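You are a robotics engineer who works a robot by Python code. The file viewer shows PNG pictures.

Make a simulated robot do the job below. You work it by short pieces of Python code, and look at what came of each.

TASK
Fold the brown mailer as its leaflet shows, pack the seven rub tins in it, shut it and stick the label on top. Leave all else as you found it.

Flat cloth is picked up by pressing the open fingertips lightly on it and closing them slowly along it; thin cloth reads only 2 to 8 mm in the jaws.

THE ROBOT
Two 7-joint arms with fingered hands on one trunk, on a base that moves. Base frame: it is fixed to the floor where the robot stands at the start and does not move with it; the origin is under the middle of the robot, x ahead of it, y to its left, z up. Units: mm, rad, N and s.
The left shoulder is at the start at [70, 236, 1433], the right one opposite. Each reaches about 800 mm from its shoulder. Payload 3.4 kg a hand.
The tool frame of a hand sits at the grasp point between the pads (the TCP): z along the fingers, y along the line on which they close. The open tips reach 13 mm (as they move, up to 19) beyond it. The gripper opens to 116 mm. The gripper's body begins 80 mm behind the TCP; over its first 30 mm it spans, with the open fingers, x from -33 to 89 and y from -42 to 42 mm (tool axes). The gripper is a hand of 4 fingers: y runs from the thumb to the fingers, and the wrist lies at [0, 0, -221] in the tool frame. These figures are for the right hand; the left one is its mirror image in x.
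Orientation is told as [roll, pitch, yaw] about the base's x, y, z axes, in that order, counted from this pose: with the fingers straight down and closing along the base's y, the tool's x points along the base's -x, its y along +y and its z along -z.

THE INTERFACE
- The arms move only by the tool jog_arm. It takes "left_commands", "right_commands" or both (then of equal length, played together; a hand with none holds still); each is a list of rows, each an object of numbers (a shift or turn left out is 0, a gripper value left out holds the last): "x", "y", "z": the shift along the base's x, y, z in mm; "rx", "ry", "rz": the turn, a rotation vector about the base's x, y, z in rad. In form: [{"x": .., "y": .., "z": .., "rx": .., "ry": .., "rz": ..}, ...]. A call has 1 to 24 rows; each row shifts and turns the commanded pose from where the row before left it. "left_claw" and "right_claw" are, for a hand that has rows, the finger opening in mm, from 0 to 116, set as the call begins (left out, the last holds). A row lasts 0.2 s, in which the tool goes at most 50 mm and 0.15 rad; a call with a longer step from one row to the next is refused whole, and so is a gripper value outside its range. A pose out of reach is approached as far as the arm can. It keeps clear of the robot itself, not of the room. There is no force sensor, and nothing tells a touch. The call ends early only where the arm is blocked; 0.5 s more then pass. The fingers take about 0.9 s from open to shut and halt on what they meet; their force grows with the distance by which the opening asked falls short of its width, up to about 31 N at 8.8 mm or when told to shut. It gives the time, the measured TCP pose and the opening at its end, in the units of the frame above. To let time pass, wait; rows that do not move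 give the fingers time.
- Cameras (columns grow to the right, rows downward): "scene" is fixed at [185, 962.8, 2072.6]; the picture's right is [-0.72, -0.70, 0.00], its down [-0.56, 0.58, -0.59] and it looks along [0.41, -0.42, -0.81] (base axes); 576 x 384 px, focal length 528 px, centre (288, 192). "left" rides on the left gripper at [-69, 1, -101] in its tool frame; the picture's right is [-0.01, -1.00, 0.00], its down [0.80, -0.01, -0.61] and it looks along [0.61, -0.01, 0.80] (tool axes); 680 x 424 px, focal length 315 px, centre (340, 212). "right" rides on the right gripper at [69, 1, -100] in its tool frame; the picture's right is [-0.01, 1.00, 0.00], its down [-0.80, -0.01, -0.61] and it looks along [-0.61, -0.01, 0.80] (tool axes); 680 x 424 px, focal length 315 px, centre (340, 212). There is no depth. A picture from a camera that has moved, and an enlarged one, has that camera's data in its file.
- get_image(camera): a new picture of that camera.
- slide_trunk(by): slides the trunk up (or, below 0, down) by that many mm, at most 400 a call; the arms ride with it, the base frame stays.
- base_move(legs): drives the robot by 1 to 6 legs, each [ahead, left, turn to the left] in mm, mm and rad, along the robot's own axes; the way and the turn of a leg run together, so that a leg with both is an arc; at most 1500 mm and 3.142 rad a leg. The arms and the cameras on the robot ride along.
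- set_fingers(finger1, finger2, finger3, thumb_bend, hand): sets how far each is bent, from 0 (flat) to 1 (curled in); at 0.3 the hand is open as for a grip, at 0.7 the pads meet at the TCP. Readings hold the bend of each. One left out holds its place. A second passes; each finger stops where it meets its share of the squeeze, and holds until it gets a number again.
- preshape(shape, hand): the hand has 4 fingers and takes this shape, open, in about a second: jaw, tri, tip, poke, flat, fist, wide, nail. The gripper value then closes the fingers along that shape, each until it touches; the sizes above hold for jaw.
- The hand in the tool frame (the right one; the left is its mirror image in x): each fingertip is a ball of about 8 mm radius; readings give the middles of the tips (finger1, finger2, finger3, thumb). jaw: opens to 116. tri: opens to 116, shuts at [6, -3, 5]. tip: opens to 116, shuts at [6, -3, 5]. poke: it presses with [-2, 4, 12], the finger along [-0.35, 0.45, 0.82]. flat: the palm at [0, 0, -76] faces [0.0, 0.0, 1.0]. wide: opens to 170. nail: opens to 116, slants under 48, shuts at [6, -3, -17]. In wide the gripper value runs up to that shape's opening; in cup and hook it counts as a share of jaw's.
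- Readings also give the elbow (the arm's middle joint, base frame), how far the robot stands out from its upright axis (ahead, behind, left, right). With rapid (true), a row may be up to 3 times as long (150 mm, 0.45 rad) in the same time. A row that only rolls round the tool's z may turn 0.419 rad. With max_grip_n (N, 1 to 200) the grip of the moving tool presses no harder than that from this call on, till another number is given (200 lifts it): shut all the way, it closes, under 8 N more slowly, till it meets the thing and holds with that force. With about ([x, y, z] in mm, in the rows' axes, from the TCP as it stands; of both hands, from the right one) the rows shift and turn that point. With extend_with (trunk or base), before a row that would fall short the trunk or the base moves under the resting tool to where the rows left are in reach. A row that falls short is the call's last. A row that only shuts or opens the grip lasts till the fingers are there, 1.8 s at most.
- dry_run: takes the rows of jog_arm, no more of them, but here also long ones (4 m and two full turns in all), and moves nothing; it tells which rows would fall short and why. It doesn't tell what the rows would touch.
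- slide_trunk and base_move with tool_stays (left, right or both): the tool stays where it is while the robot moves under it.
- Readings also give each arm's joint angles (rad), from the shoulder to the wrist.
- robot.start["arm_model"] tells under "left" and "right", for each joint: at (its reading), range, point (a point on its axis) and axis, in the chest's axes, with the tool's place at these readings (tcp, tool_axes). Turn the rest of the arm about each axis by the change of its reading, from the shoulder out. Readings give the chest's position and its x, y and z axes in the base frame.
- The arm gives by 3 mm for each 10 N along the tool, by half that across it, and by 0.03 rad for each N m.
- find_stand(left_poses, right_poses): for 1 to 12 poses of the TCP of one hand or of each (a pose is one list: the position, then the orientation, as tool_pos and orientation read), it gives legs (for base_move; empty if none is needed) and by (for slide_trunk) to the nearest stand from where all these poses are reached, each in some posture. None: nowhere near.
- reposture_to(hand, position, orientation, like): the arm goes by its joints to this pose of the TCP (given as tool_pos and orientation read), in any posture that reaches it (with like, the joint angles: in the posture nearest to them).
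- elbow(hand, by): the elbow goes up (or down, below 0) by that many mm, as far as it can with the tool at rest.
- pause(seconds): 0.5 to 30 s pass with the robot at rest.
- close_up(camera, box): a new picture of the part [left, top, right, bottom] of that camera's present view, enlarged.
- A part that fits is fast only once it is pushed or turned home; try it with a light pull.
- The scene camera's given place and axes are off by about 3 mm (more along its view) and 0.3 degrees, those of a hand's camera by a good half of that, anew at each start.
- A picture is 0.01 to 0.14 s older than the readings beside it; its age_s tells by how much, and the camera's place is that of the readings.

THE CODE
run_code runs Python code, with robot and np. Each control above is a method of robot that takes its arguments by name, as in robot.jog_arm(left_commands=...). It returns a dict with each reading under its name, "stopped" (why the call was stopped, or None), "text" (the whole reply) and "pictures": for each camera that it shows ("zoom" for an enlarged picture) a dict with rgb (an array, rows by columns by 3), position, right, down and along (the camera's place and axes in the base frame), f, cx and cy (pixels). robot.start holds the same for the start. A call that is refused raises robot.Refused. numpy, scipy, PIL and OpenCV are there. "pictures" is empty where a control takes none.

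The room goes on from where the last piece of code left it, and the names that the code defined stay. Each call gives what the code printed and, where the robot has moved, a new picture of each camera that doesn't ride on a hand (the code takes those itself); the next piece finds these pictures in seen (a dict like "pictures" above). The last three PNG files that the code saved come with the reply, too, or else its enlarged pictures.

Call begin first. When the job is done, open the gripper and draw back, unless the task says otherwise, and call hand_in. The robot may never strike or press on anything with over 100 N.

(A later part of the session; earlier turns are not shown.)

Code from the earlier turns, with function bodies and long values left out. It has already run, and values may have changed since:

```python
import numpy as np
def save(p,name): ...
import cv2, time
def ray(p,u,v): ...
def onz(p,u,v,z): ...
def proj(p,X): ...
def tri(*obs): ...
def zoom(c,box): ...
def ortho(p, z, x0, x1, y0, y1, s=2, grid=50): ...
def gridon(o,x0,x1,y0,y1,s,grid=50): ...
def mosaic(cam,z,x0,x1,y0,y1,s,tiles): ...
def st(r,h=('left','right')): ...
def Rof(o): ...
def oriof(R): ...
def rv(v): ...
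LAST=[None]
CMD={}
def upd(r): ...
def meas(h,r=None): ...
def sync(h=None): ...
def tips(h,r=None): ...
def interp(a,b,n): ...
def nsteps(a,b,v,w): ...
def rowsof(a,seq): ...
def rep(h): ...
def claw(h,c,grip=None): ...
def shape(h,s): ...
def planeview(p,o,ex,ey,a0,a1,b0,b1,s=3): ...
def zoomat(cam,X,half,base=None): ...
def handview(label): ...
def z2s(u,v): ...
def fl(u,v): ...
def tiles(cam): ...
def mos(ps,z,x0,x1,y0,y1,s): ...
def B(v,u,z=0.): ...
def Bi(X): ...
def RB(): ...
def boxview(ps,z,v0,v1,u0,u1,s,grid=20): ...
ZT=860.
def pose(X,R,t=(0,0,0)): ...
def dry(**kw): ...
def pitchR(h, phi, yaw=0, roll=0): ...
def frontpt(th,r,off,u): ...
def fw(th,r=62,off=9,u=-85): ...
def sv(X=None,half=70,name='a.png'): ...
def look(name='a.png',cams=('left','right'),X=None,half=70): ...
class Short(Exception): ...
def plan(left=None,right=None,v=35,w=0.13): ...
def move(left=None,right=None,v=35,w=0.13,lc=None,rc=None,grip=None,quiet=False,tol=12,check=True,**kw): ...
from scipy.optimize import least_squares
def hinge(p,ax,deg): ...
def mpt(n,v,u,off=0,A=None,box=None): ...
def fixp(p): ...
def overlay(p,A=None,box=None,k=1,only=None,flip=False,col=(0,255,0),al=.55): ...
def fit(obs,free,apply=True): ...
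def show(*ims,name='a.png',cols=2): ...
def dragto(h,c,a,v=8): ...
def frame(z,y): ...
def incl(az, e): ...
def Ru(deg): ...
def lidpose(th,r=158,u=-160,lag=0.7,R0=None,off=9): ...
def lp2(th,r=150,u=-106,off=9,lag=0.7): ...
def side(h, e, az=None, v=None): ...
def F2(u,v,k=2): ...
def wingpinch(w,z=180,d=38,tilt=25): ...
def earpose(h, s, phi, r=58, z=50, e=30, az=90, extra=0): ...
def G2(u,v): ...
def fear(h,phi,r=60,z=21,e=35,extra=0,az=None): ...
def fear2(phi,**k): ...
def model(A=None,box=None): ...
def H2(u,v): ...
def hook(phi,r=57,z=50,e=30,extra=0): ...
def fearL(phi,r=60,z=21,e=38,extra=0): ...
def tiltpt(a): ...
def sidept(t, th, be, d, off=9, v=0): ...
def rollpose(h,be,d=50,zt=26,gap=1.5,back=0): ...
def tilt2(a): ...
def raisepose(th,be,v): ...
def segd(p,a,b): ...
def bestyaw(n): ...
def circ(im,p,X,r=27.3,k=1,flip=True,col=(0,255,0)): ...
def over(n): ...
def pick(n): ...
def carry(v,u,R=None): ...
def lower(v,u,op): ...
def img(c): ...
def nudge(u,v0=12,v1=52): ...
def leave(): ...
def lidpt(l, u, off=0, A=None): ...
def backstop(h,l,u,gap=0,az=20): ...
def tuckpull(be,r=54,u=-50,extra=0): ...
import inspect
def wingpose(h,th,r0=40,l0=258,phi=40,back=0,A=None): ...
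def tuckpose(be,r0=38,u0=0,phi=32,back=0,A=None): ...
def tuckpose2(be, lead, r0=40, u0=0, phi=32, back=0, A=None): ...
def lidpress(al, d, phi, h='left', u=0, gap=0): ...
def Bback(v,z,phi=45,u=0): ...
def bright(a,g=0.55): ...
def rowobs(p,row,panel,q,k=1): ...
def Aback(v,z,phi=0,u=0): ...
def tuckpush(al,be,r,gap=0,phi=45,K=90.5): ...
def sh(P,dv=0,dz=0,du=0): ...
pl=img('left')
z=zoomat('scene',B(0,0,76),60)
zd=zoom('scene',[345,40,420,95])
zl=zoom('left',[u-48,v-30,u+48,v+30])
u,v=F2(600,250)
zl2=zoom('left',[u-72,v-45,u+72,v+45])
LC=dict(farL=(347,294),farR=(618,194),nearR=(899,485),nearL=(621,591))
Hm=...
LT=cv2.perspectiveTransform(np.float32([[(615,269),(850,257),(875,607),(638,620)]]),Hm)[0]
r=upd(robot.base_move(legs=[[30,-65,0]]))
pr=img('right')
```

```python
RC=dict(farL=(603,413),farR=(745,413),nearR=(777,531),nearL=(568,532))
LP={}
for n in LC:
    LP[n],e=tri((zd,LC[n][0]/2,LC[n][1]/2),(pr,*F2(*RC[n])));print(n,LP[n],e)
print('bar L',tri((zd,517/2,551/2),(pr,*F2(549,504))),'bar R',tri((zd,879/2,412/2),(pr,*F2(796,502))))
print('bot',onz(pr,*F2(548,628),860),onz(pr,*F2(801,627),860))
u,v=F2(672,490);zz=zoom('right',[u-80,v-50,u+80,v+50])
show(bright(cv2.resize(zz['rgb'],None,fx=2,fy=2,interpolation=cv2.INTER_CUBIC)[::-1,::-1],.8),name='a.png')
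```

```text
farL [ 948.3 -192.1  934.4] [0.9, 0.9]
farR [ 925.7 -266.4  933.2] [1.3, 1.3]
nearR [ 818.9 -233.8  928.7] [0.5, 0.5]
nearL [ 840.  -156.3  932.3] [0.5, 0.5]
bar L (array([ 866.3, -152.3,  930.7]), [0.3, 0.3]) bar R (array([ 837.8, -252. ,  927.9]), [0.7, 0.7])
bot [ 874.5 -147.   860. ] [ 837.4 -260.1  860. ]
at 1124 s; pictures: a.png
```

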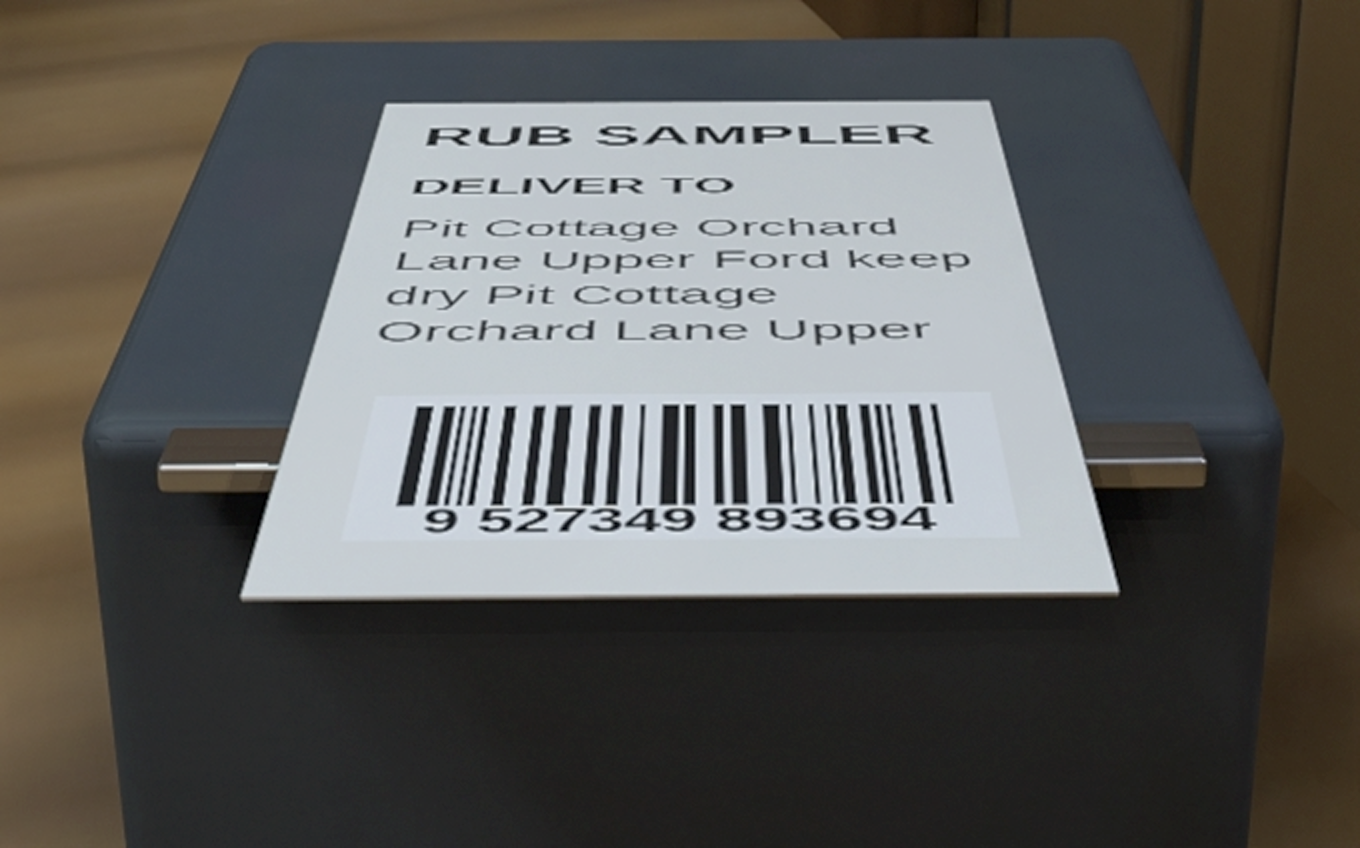

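```python
LN=np.array([829.6,-195.2,931.]);LAZ=-18.2
ld=np.array([np.cos(np.radians(LAZ)),np.sin(np.radians(LAZ)),0])
RG=incl(LAZ,10)
def labpose(s,dz=0,R=None): return pose(LN+s*ld+[0,0,dz],RG if R is None else R,(0,0,4.5))
wp=[([735,-160,1010],incl(LAZ,35)),labpose(-70,30),labpose(-35,0)]
dry(right=wp+[labpose(12)])
move(right=wp,rc=28,v=20,w=0.09)
pr=img('right');zd2=zoom('scene',[345,35,450,115]);print(LAST[0]['stands out'],LAST[0]['right_fingertips'])
def drawpts(p,pts,k=2,flip=True,closed=True):
    im=cv2.resize(p['rgb'],None,fx=k,fy=k,interpolation=cv2.INTER_CUBIC)
    q=proj(p,np.array(pts))*k-.5
    for a in q: cv2.circle(im,(int(round(a[0])),int(round(a[1]))),3,(255,0,0),1)
    return im[::-1,::-1] if flip else im
lw=np.array([-ld[1],ld[0],0]);LCN=[LN+38*lw,LN-38*lw,LN-38*lw+114.7*ld,LN+38*lw+114.7*ld]
show(drawpts(pr,LCN),name='a.png');show(drawpts(zd2,LCN,flip=False),name='b.png')
```

```text
every row is in reach
right fingertips at the last pose, as now bent (base frame): [[858.0, -186.0, 996.0], [846.0, -222.0, 996.0], [825.0, -214.0, 866.0], [837.0, -178.0, 866.0]]
right pos [ 793.4 -183.5  933.1] err [ 1.3 -0.6  1.3] aerr(deg) [-0.2  0.  -0.1] open 27.9 q [0.71, 0.91, -1.56, 1.12, -0.92, -0.85, 2.57] elb [384.0, -152.0, 1200.0]
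[632.0, 263.0, 538.0, 497.0] [[19.8, 22.2, 5.2], [-18.6, 21.7, 5.0], [-19.9, -22.1, 4.8], [19.2, -21.8, 5.0]]
at 1130 s; pictures: scene, a.png, b.png
```

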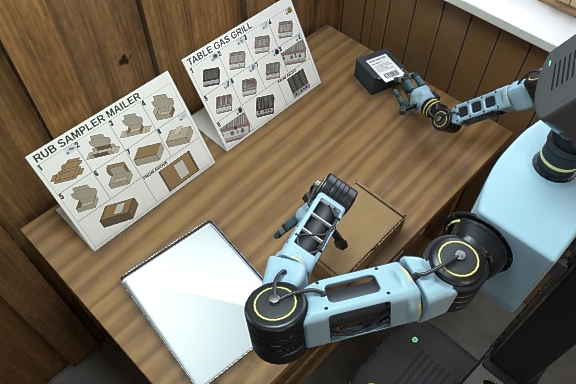

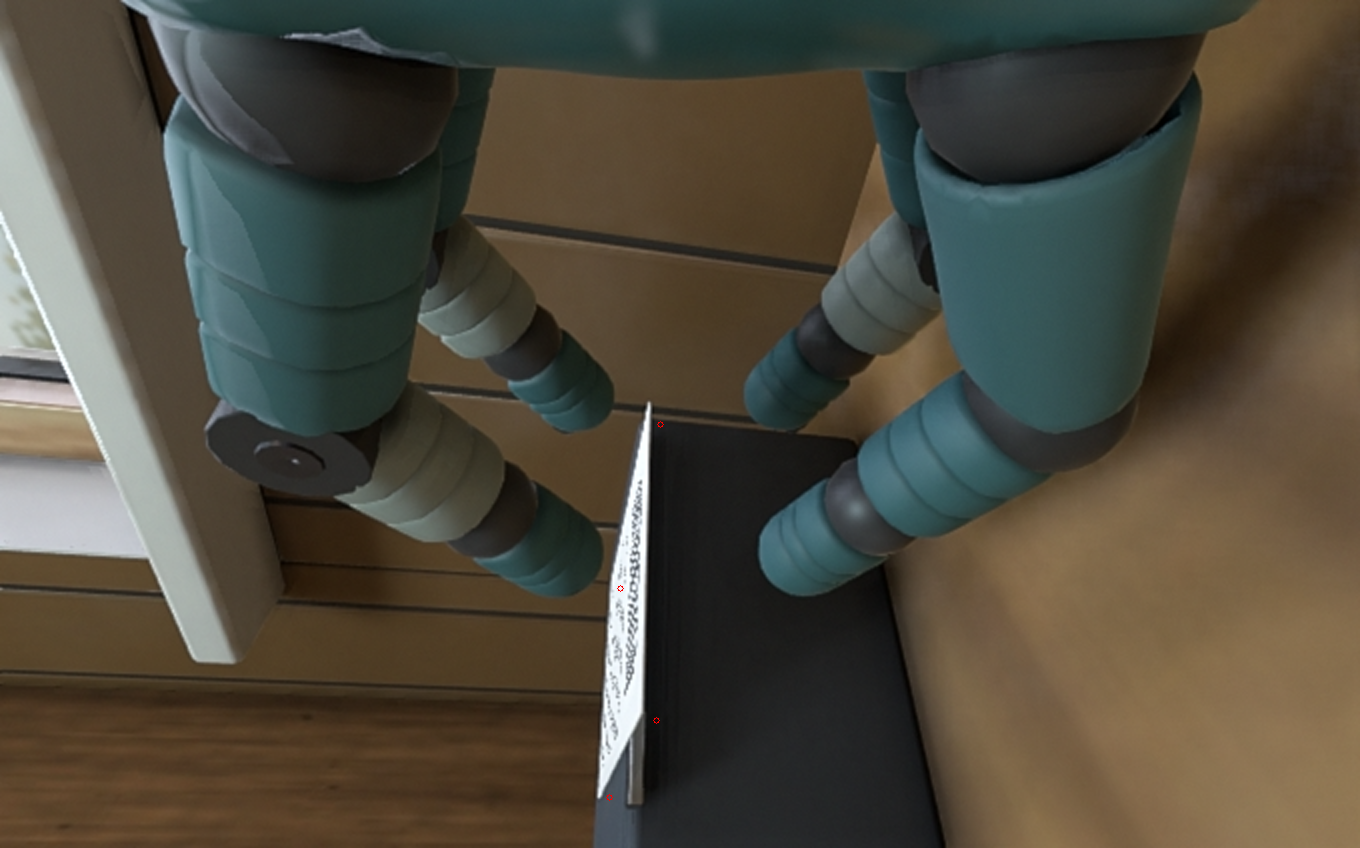

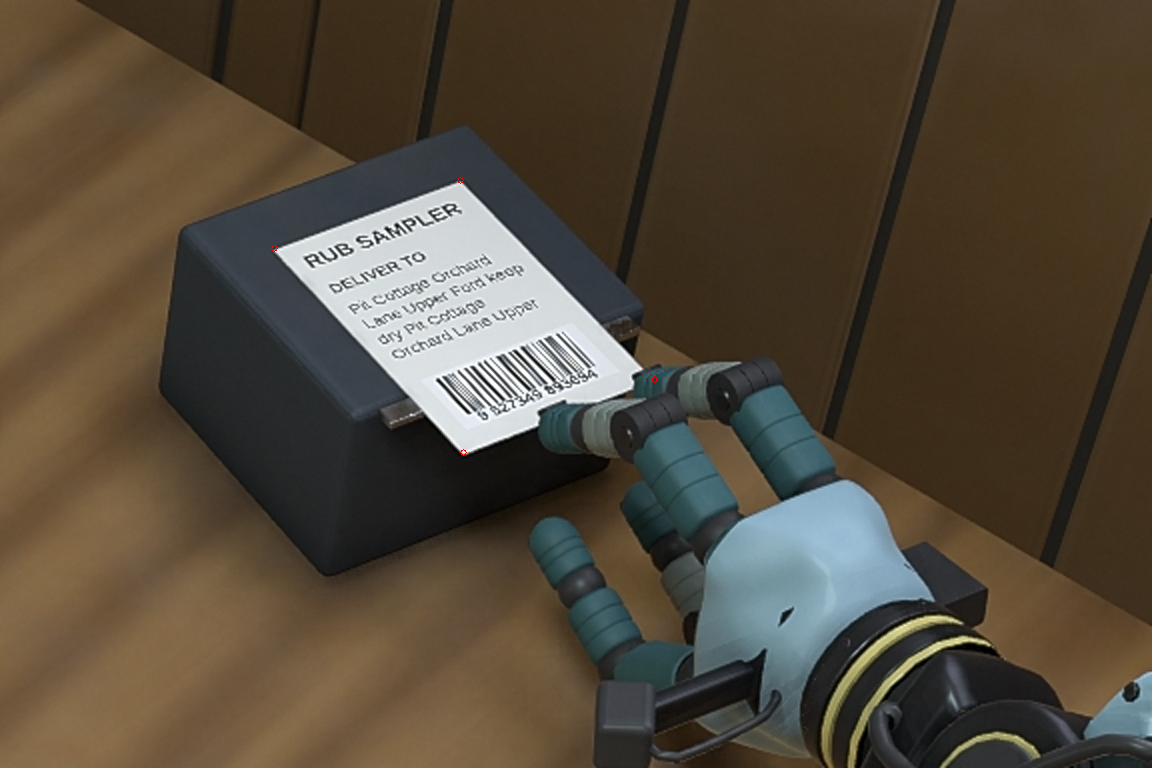

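```python
pz=dict(zz)
a,e=tri((pr,*F2(649,402)),(pz,*F2(1119,593)));b,e2=tri((pr,*F2(643,712)),(pz,*F2(241,599)));c,e3=tri((pr,*F2(598,797)),(pz,*F2(385,103)))
print(a,e,b,e2,c,e3,(a+b)/2,np.linalg.norm(a-b),np.linalg.norm(c-b),np.degrees(np.arctan2(*(c-b)[1::-1])))
print(tri((pr,*F2(630,805)),(pz,*F2(160,465))))
```

```text
[ 809.7 -228.8  935.8] [0.5, 0.5] [ 834.3 -156.   935.1] [0.6, 0.6] [ 944.8 -192.   935.5] [0.5, 0.5] [ 822.  -192.4  935.5] 76.87587934426288 116.17009651902202 -18.056108331257654
(array([ 863. , -152.4,  934. ]), [0.3, 0.3])
at 1130 s; pictures: none, as the robot has not moved
```

```python
LN=np.array([824.,-192.5,934.7])
move(right=[labpose(-20,0),labpose(9,0)],v=8)
pr=img('right');zd2=zoom('scene',[355,45,430,100])
LCN=[LN+38*lw,LN-38*lw,LN-38*lw+114.7*ld,LN+38*lw+114.7*ld]
show(drawpts(pr,LCN),name='a.png');show(drawpts(zd2,LCN,flip=False),name='b.png')
```

```text
right pos [ 829.3 -194.2  935.6] err [ 1.  -0.3  0.1] aerr(deg) [-0.1  0.1 -0.1] open 27.9 q [0.76, 0.8, -1.54, 0.92, -0.96, -0.74, 2.63] elb [404.0, -130.0, 1193.0]
at 1132 s; pictures: scene, a.png, b.png
```

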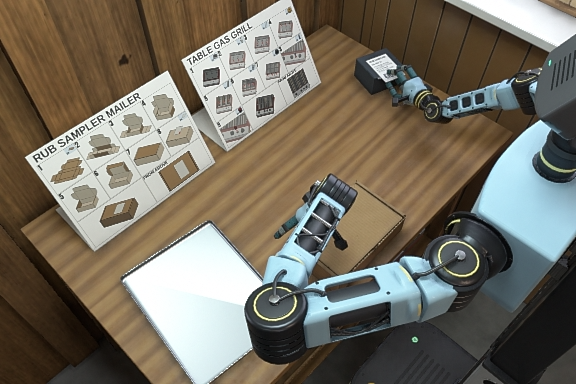

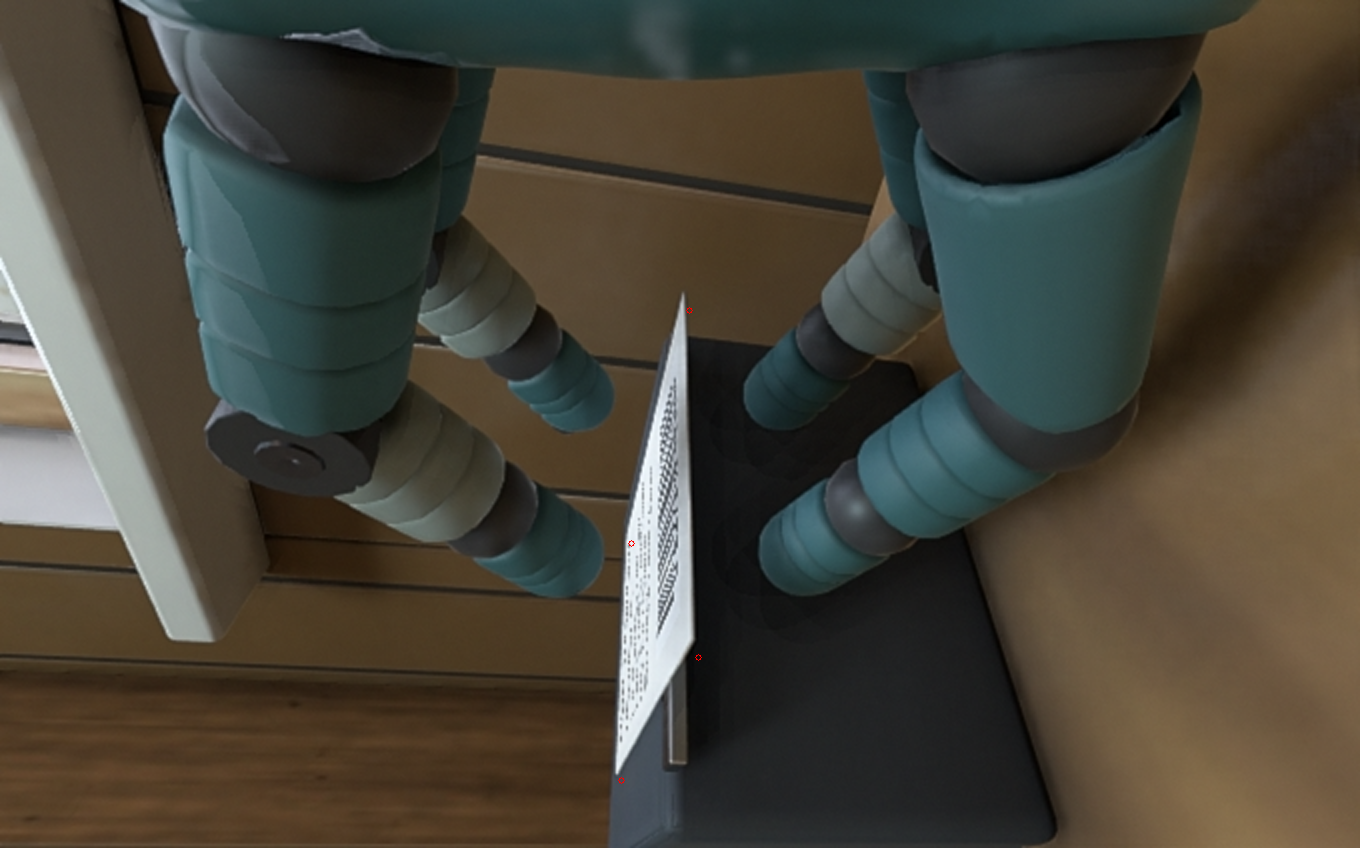

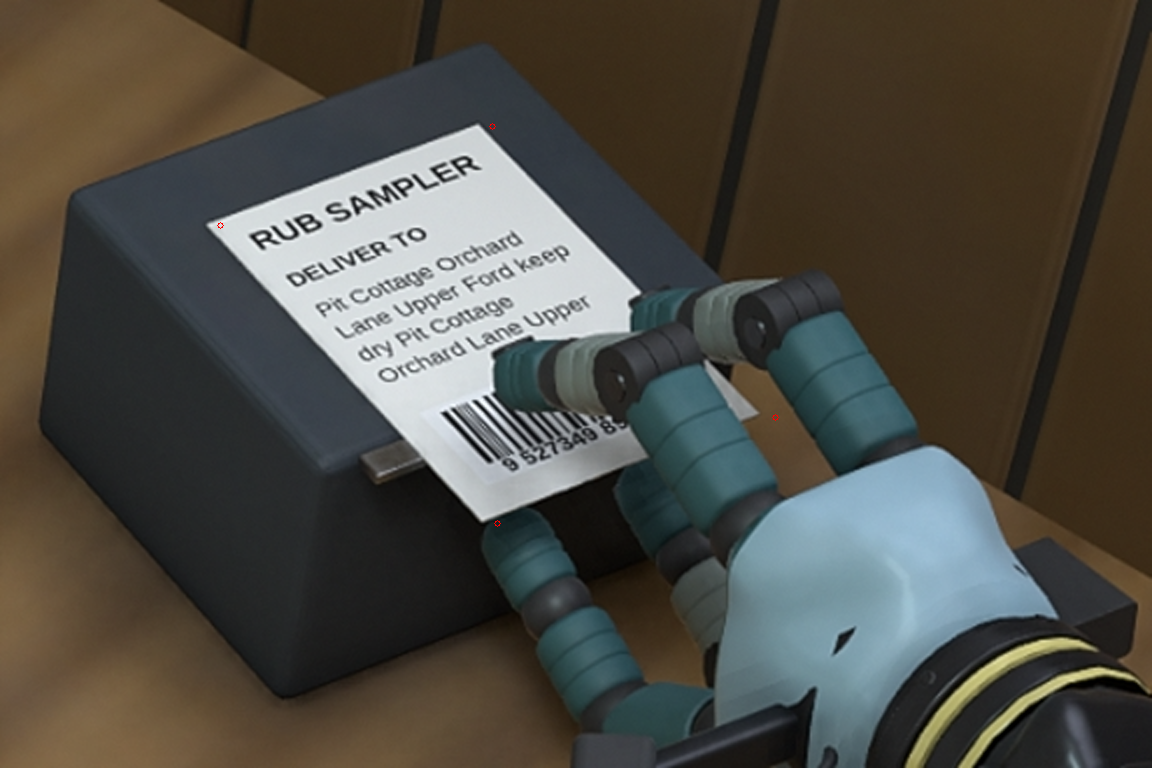

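```python
move(right=labpose(9,0.5),v=8,quiet=True)
print(claw('right',0,200),LAST[0]['right_fingertips'])
p0=img('right');z0=zoom('scene',[355,45,430,100])
move(right=[labpose(6,5),labpose(0,12)],v=3)
print(LAST[0]['right_fingertips'])
pr=img('right');zd2=zoom('scene',[355,45,430,100])
show(drawpts(p0,LCN,1),drawpts(pr,LCN,1),drawpts(z0,LCN,1,flip=False),drawpts(zd2,LCN,1,flip=False),name='a.png')
```

```text
0.0 [[19.1, 4.6, 3.9], [-18.5, 5.4, 4.0], [-19.1, -5.0, 4.2], [18.6, -5.2, 3.2]]
right pos [ 820.1 -191.4  948.2] err [ 0.3 -0.3  0.7] aerr(deg) [-0.1  0.1 -0.1] open 0.0 q [0.79, 0.88, -1.59, 1.06, -0.88, -0.78, 2.56] elb [401.0, -147.0, 1206.0]
[[19.1, 4.6, 3.9], [-20.1, 4.7, 3.2], [-19.1, -5.0, 4.2], [19.0, -5.4, 3.3]]
at 1136 s; pictures: scene, a.png
```

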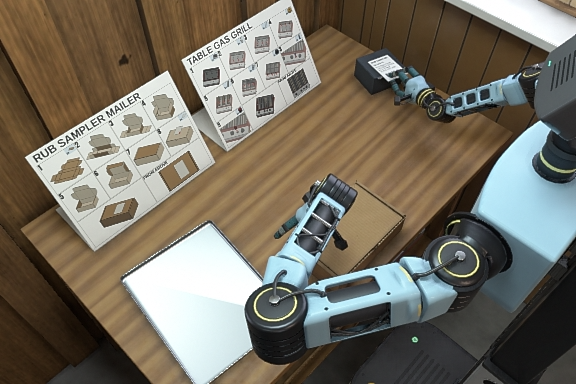

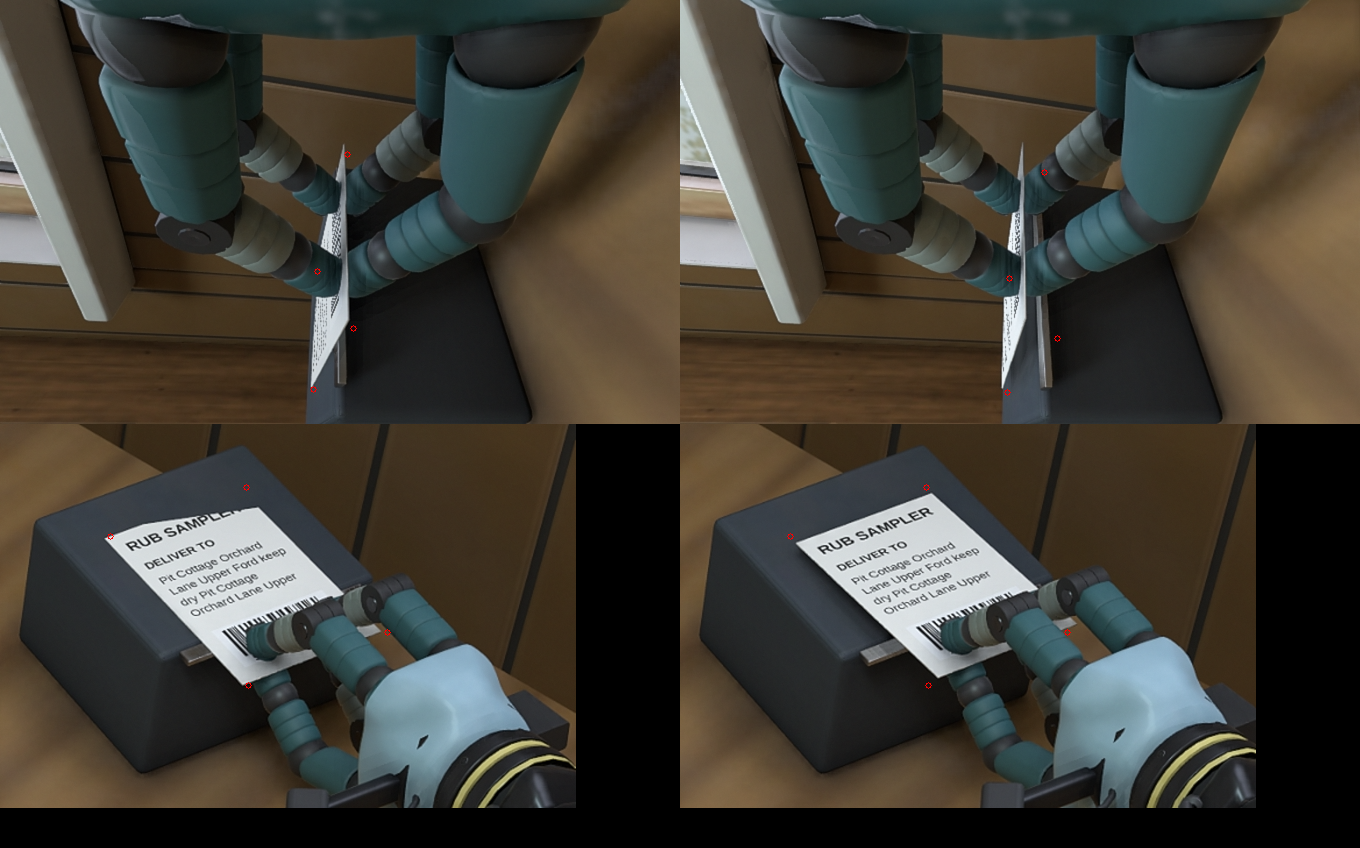

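```python
move(right=[labpose(-10,30),labpose(-60,75)],v=10)
pr=img('right');zd2=zoomat('scene',CMD['right'][0]+50*ld,28)
show(drawpts(pr,LCN,2),name='a.png');show(drawpts(zd2,LCN,2,flip=False),name='b.png')
```

```text
right pos [ 762.2 -171.9 1012.1] err [-0.6  0.5  1.6] aerr(deg) [-0.1  0.2 -0.1] open 0.0 q [0.78, 1.2, -1.55, 1.61, -0.73, -0.93, 2.32] elb [348.0, -200.0, 1252.0]
at 1139 s; pictures: scene, a.png, b.png
```

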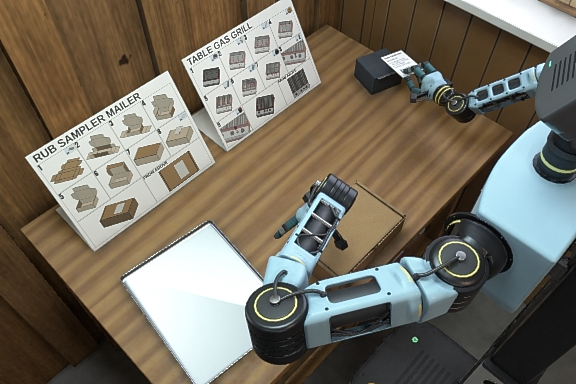

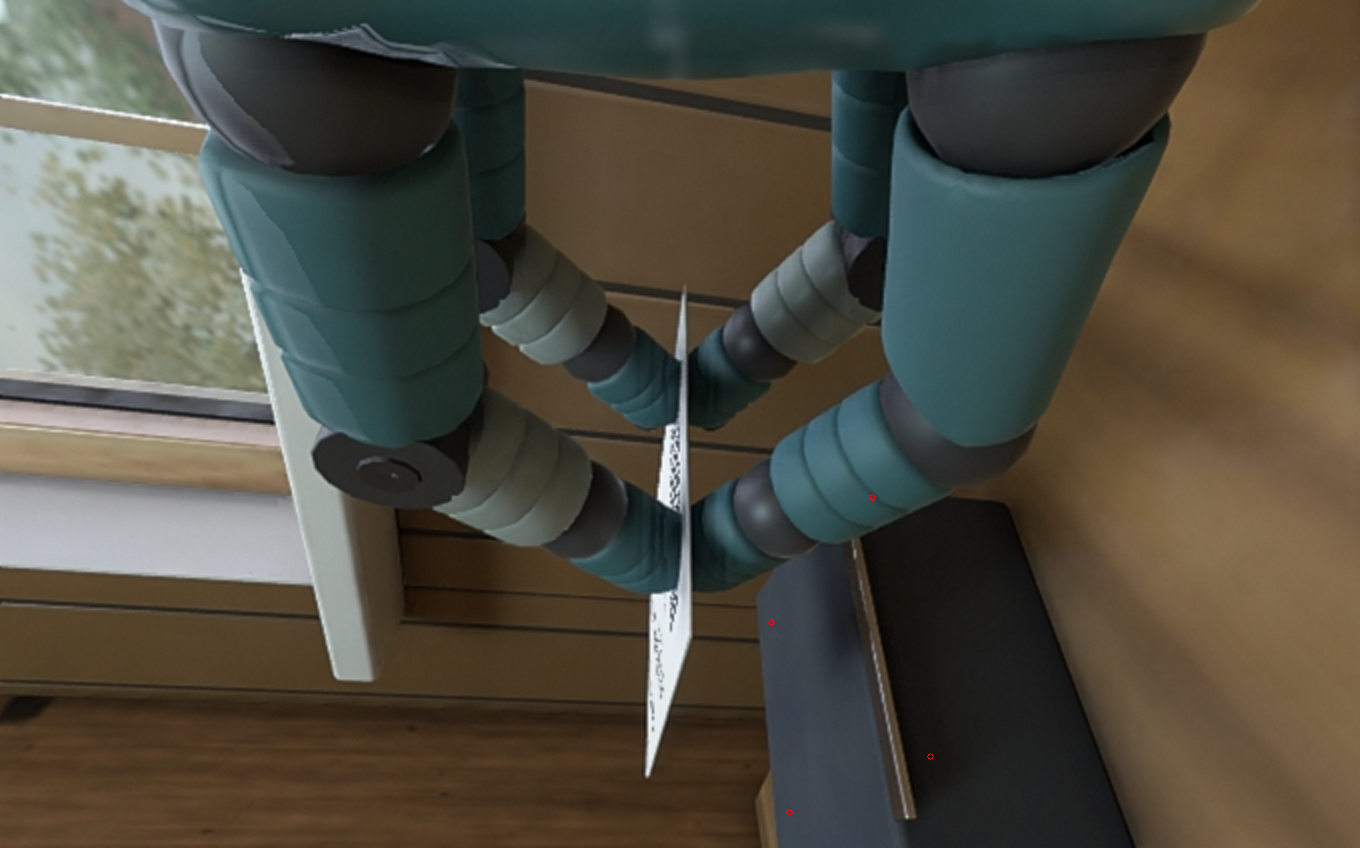

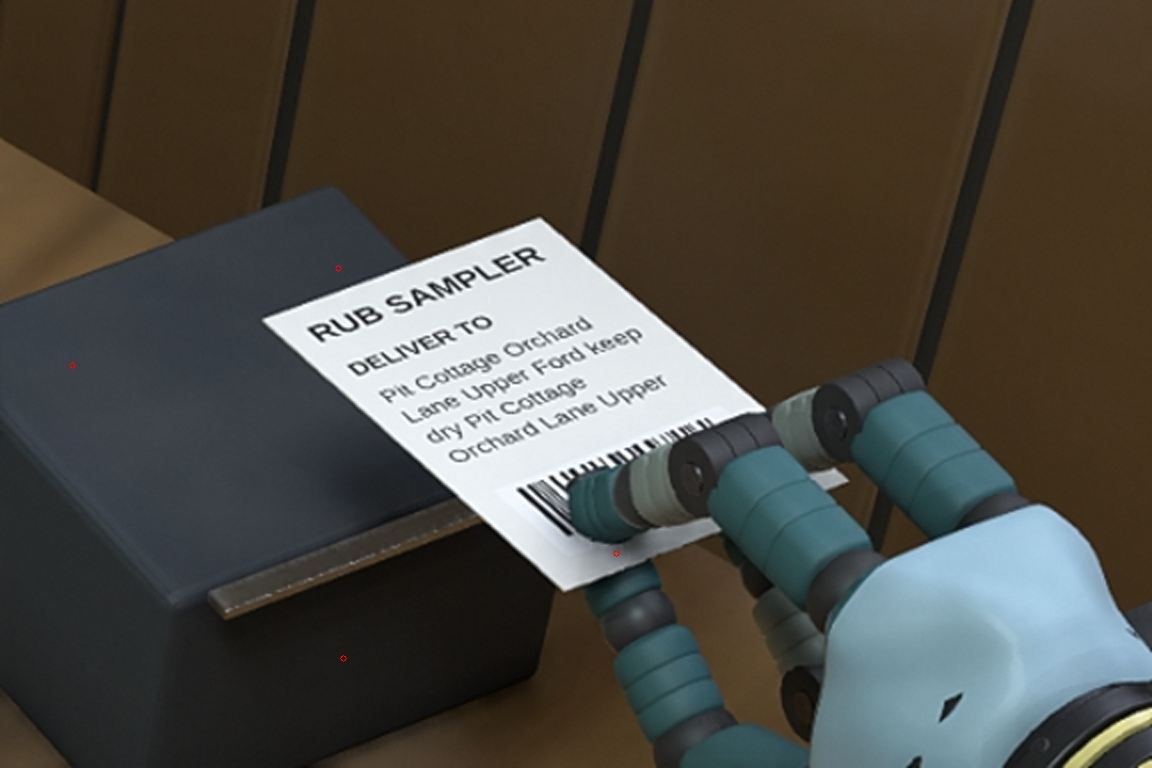

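```python
LW,LL=75.6,114.7
Q=dict(nearL=(0,LW/2),nearR=(0,-LW/2),farL=(LL,LW/2),farR=(LL,-LW/2))
pm,Rm=meas('right')
def labT(x):
    # label frame in tool axes: columns = long axis, left, normal(up)
    R0=np.array([[0,1,0],[0,0,1],[1,0,0]],float)
    return np.array(x[:3]),rv(x[3:6])@R0
def labpts(x,p,R):
    o,Rl=labT(x);return {n:p+R@(o+Rl@np.array([q[0],q[1],0])) for n,q in Q.items()}
oR=dict(nearR=(685,285),nearL=(691,636),farL=(647,777));oS=dict(farL=(263,319),farR=(540,218),nearL=(563,591),nearR=(848,481))
def f(x):
    P=labpts(x,pm,Rm);out=[]
    for n,q in oR.items(): out+=list((proj(pr,P[n])-np.array(F2(*q)))*((P[n]-pr['position'])@pr['along'])/pr['f'])
    bias=x[6]*np.array(zd2['right'])+x[7]*np.array(zd2['down'])
    for n,q in oS.items(): out+=list((proj(zd2,P[n]+bias)-np.array(q)/2)*((P[n]-zd2['position'])@zd2['along'])/zd2['f'])
    return np.array(out+[0.1*x[6],0.1*x[7]])
s=least_squares(f,[0,0,-8,0,0,0,0,0]);XL=s.x;print(np.round(s.x[:3],1),np.round(np.degrees(s.x[3:6]),1),s.x[6:],np.round(s.fun,1))
move(right=[([700,-90,1040],incl(-5,15)),([640,10,1040],incl(10,18))],v=20,w=0.07)
move(left=([600,520,1075],pitchR('left',20,-10)),v=20)
r=upd(robot.base_move(legs=[[-65,62,0]]));sync();print(r['robot x, y, heading'],r['stopped'],r['stands out']);rep('left');rep('right')
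pr2=img('right');z=zoomat('scene',B(0,-60,76),90)
show(z['rgb'],pr2['rgb'][::-1,::-1],name='a.png')
```

```text
[ -0.2  -2.9 -11.3] [-5.3  0.3  0.3] [-7.4 -3. ] [ 0.1 -0.   0.2 -0.3 -0.2  0.2 -0.3 -0.2 -0.2 -0.2  0.2  0.1  0.4  0.3 -0.7 -0.3]
right pos [ 639.4    9.  1041.1] err [-0.6 -1.   1.1] aerr(deg) [-0.  -0.1  0.1] open 0.0 q [0.66, 1.47, -1.6, 2.26, -0.9, -0.82, 2.11] elb [293.0, -222.0, 1296.0]
left pos [ 599.4  519.6 1072.9] err [-0.6 -0.4 -2.1] aerr(deg) [ 0.3 -0.  -0. ] open 115.5 q [1.62, 1.33, -1.85, 2.38, 1.12, -1.19, -0.61] elb [353.0, 778.0, 1340.0]
[123.7, 343.5, -0.009] None [472.0, 263.0, 560.0, 571.0]
left pos [ 534.4  580.6 1073.6] err [0. 0. 0.] aerr(deg) [0. 0. 0.] open 115.5 q [1.62, 1.33, -1.85, 2.38, 1.12, -1.19, -0.61] elb [288.0, 841.0, 1337.0]
right pos [ 575.3   71.7 1040.1] err [0. 0. 0.] aerr(deg) [0. 0. 0.] open 0.0 q [0.66, 1.47, -1.6, 2.26, -0.91, -0.82, 2.11] elb [226.0, -160.0, 1296.0]
at 1145 s; pictures: scene, a.png
```

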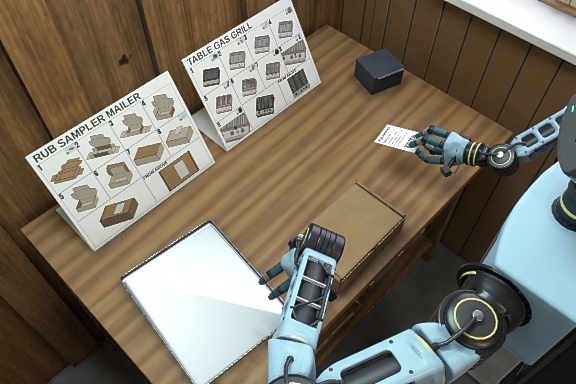

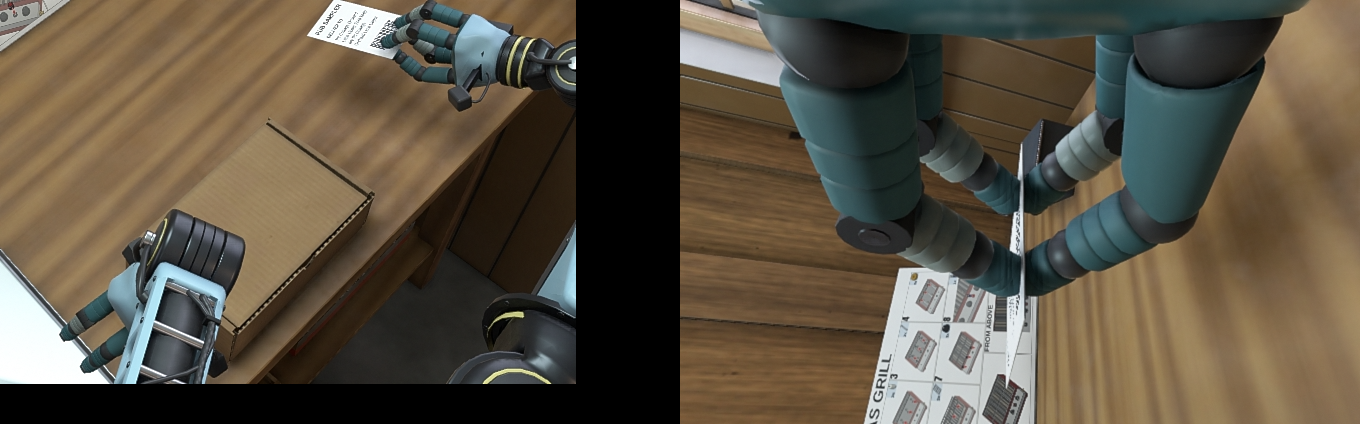

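```python
ZL=76.6
def placepose(e,dz=0,dv=0,du=0,yaw=0):
    o,Rl=labT(XL)
    R=incl(yaw,e)
    far=o+Rl@np.array([LL,0,0])
    return pose(B(57.4+dv,-20+du,ZL+dz),R,far)
P=placepose(24,0);print(Bi(P[0]),{n:Bi(x) for n,x in labpts(XL,*P).items()})
wp=[(B(-20,-150,175),incl(8,22)),placepose(24,45),placepose(24,12)]
dry(right=wp+[placepose(24,0)])
move(left=([545,600,1075],pitchR('left',15,-20)),v=20)
move(right=wp,v=18,w=0.06)
pr=img('right');z=zoomat('scene',B(0,-20,76),52)
LPn=labpts(XL,*meas('right'))
ov=dict(z,rgb=overlay(z,al=.3,only=['lid','F','L','R']))
show(drawpts(ov,list(LPn.values()),2,flip=False),name='a.png');show(overlay(pr,flip=True,k=2,al=.3),name='b.png')
```

```text
[-39.7 -20.3 111.5] {'nearL': array([-51.3,  17.3, 113.6]), 'nearR': array([-51.1, -58.3, 113.2]), 'farL': array([57.3, 17.8, 76.8]), 'farR': array([ 57.5, -57.8,  76.4])}
every row is in reach
right fingertips at the last pose, as now bent (base frame): [[531.0, 340.0, 974.0], [531.0, 302.0, 975.0], [527.0, 302.0, 965.0], [526.0, 340.0, 965.0]]
left pos [ 543.7  600.4 1075.7] err [-1.3  0.4  0.7] aerr(deg) [-0.2 -0.  -0.3] open 115.5 q [1.64, 1.34, -1.83, 2.25, 1.31, -1.19, -0.96] elb [285.0, 845.0, 1342.0]
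right pos [524.6 323.3 984.2] err [-2.7  2.6  0.7] aerr(deg) [-0.3 -0.2  0.2] open 0.0 q [0.51, 0.44, -1.64, 1.98, -0.67, -1.58, 1.63] elb [320.0, 19.0, 1113.0]
at 1150 s; pictures: scene, a.png, b.png
```

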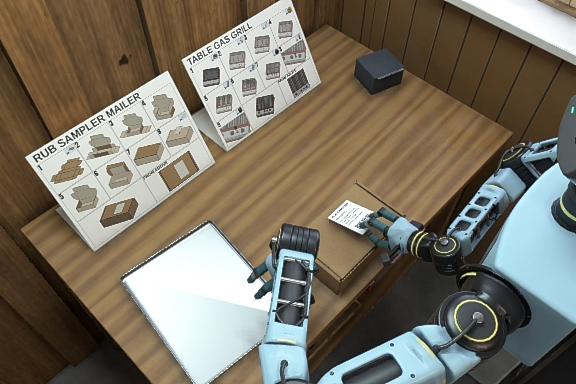

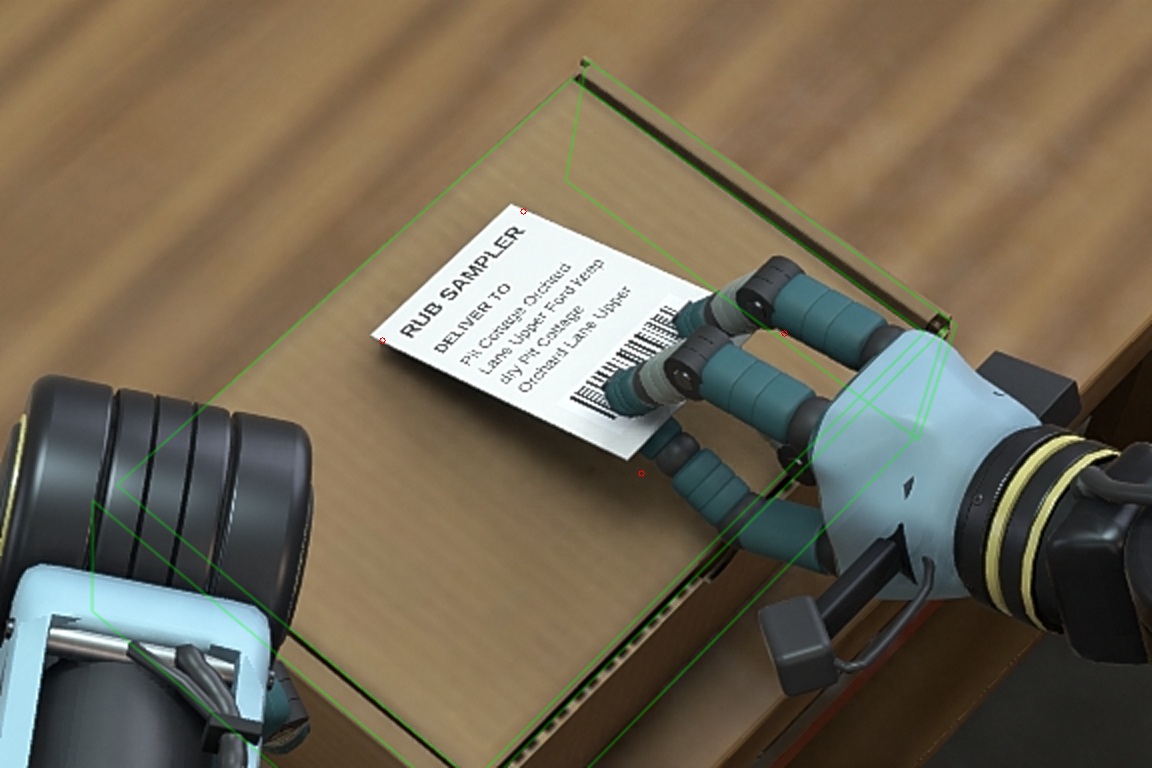

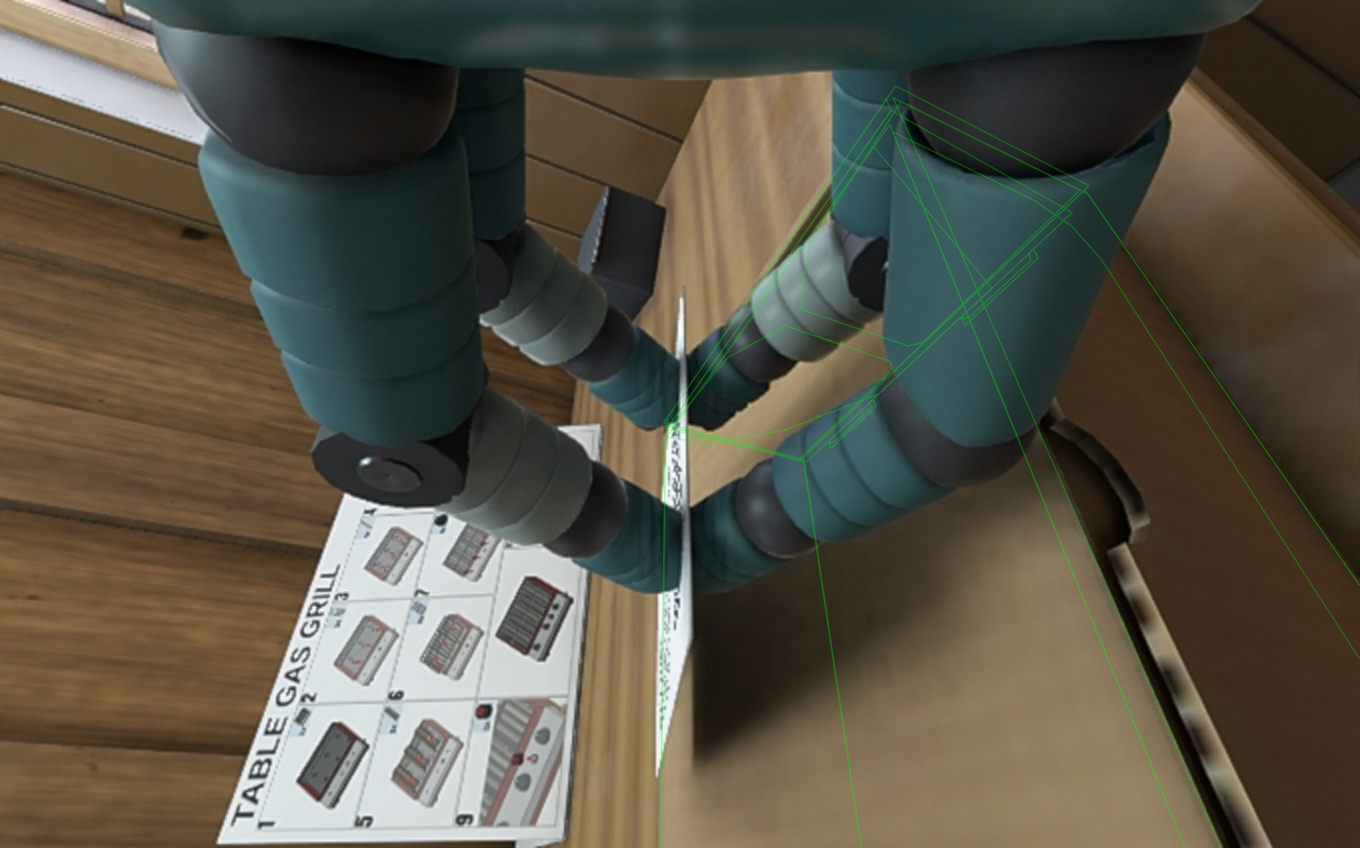

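```python
XL[3]=np.radians(-3.8)
print({n:Bi(x) for n,x in labpts(XL,*meas('right')).items()})
for zz_ in (85,87,89): print(zz_,Bi(onz(z,371/2,335/2,ZT+zz_)),Bi(onz(z,512/2,204/2,ZT+zz_)))
print('lid corners',Bi(onz(z,577/2,79/2,ZT+77)),Bi(onz(z,585/2,60/2,ZT+78)),Bi(onz(z,950/2,322/2,ZT+77)),Bi(onz(z,715/2,575/2,ZT+77)),Bi(onz(z,520/2,765/2,ZT+77)))
move(right=placepose(24,5,dv=-3,du=-1),v=4)
pr=img('right');z=zoomat('scene',B(0,-20,76),52)
LPn=labpts(XL,*meas('right'))
ov=dict(z,rgb=overlay(z,al=.2,only=['lid','F','L','R']))
show(drawpts(ov,list(LPn.values()),2,flip=False),name='a.png');show(drawpts(pr,list(LPn.values()),2),name='b.png')
```

```text
{'nearL': array([-54.1,  19.9, 126.1]), 'nearR': array([-53.7, -55.7, 126. ]), 'farL': array([53.7, 20.5, 86.9]), 'farR': array([ 54.1, -55.1,  86.9])}
85 [61.  18.8 85. ] [ 62.  -57.5  85. ]
87 [60.2 19.9 87. ] [ 61.2 -56.3  87. ]
89 [59.4 21.  89. ] [ 60.4 -55.1  89. ]
lid corners [  84.3 -121.6   77. ] [  87.4 -129.7   78. ] [ -77.5 -130.2   77. ] [-82.    6.4  77. ] [-80.8 105.5  77. ]
right pos [522.8 320.2 979.7] err [-2.5  0.5  0.4] aerr(deg) [-0.1 -0.1  0. ] open 0.0 q [0.51, 0.44, -1.64, 1.98, -0.68, -1.58, 1.64] elb [314.0, 21.0, 1112.0]
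at 1151 s; pictures: scene, a.png, b.png
```

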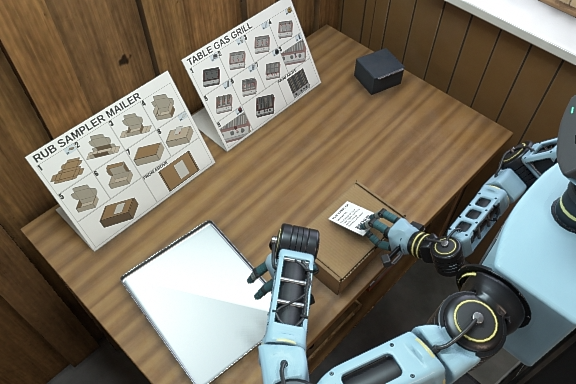

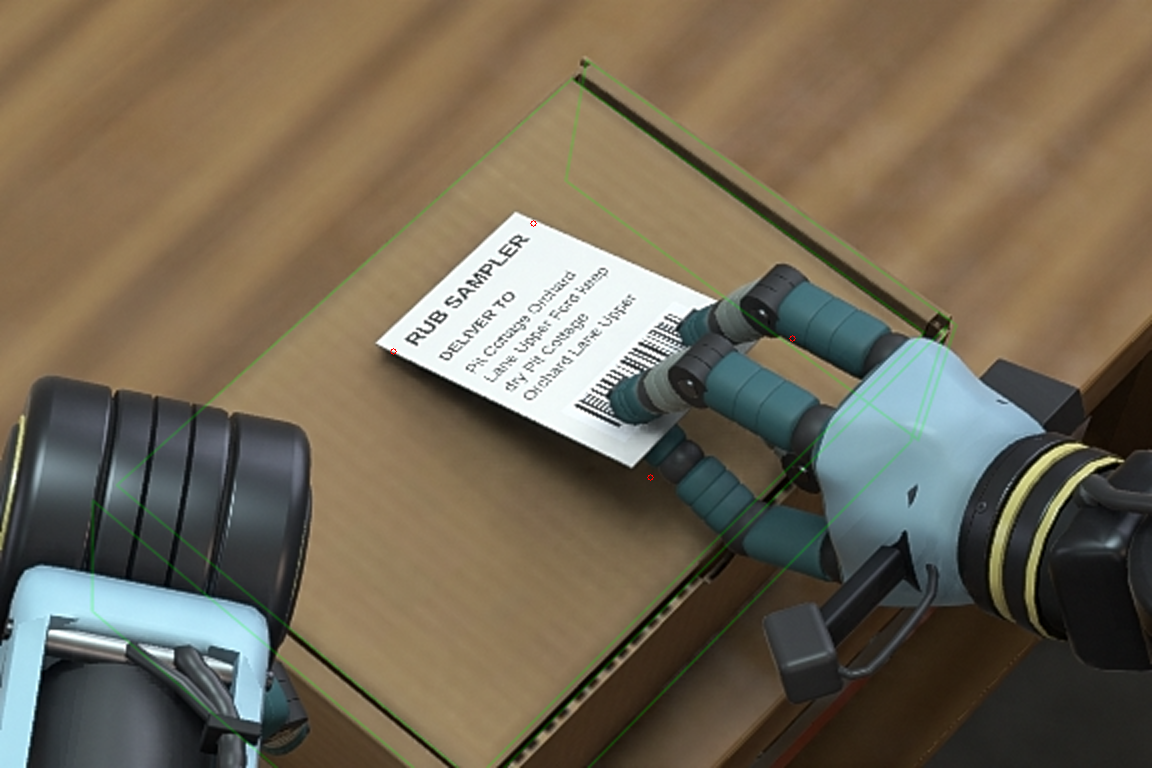

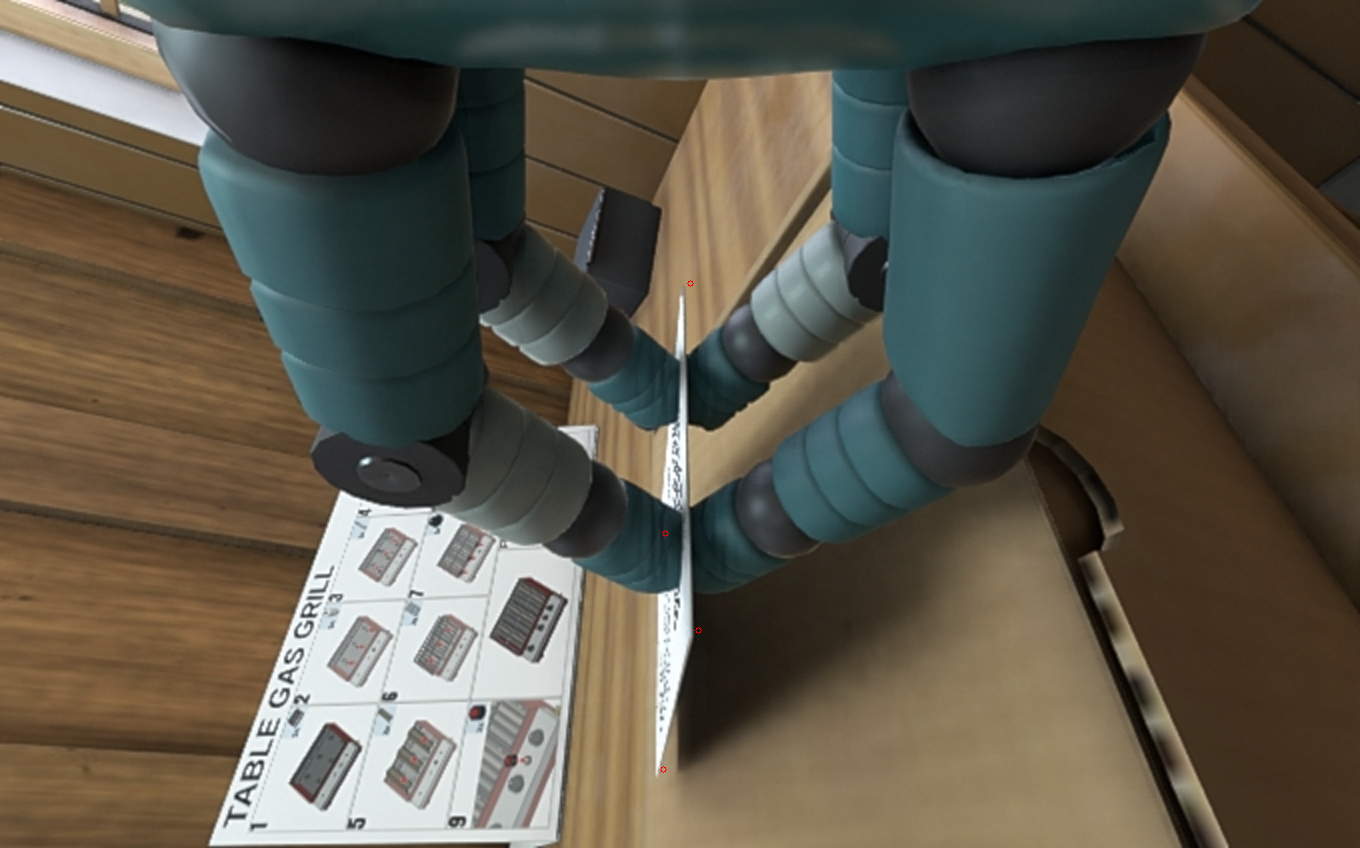

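```python
for zz_ in (83,85): print(zz_,Bi(onz(z,376/2,343/2,ZT+zz_)),Bi(onz(z,516/2,212/2,ZT+zz_)))
move(right=placepose(24,0,dv=-3.5,du=-1),v=3)
upd(robot.pause(seconds=0.5));rep('right')
pr=img('right');z=zoomat('scene',B(0,-20,76),52)
LPn=labpts(XL,*meas('right'))
ov=dict(z,rgb=overlay(z,al=.2,only=['lid','F','L','R']))
show(drawpts(ov,[B(59.3,17.8,77),B(59.3,-57.8,77)],2,flip=False),name='a.png');show(drawpts(pr,list(LPn.values()),2),name='b.png')
```

```text
83 [58.4 19.  83. ] [ 59.5 -57.1  83. ]
85 [57.6 20.1 85. ] [ 58.7 -55.9  85. ]
right pos [524.1 320.9 974.1] err [-0.7  1.2 -0.2] aerr(deg) [-0.3 -0.3  0.1] open 0.0 q [0.5, 0.44, -1.64, 1.96, -0.69, -1.57, 1.65] elb [314.0, 21.0, 1115.0]
right pos [524.  321.  974.1] err [-0.8  1.3 -0.2] aerr(deg) [-0.2 -0.1  0. ] open 0.0 q [0.5, 0.44, -1.64, 1.96, -0.68, -1.57, 1.65] elb [314.0, 21.0, 1115.0]
at 1153 s; pictures: scene, a.png, b.png
```

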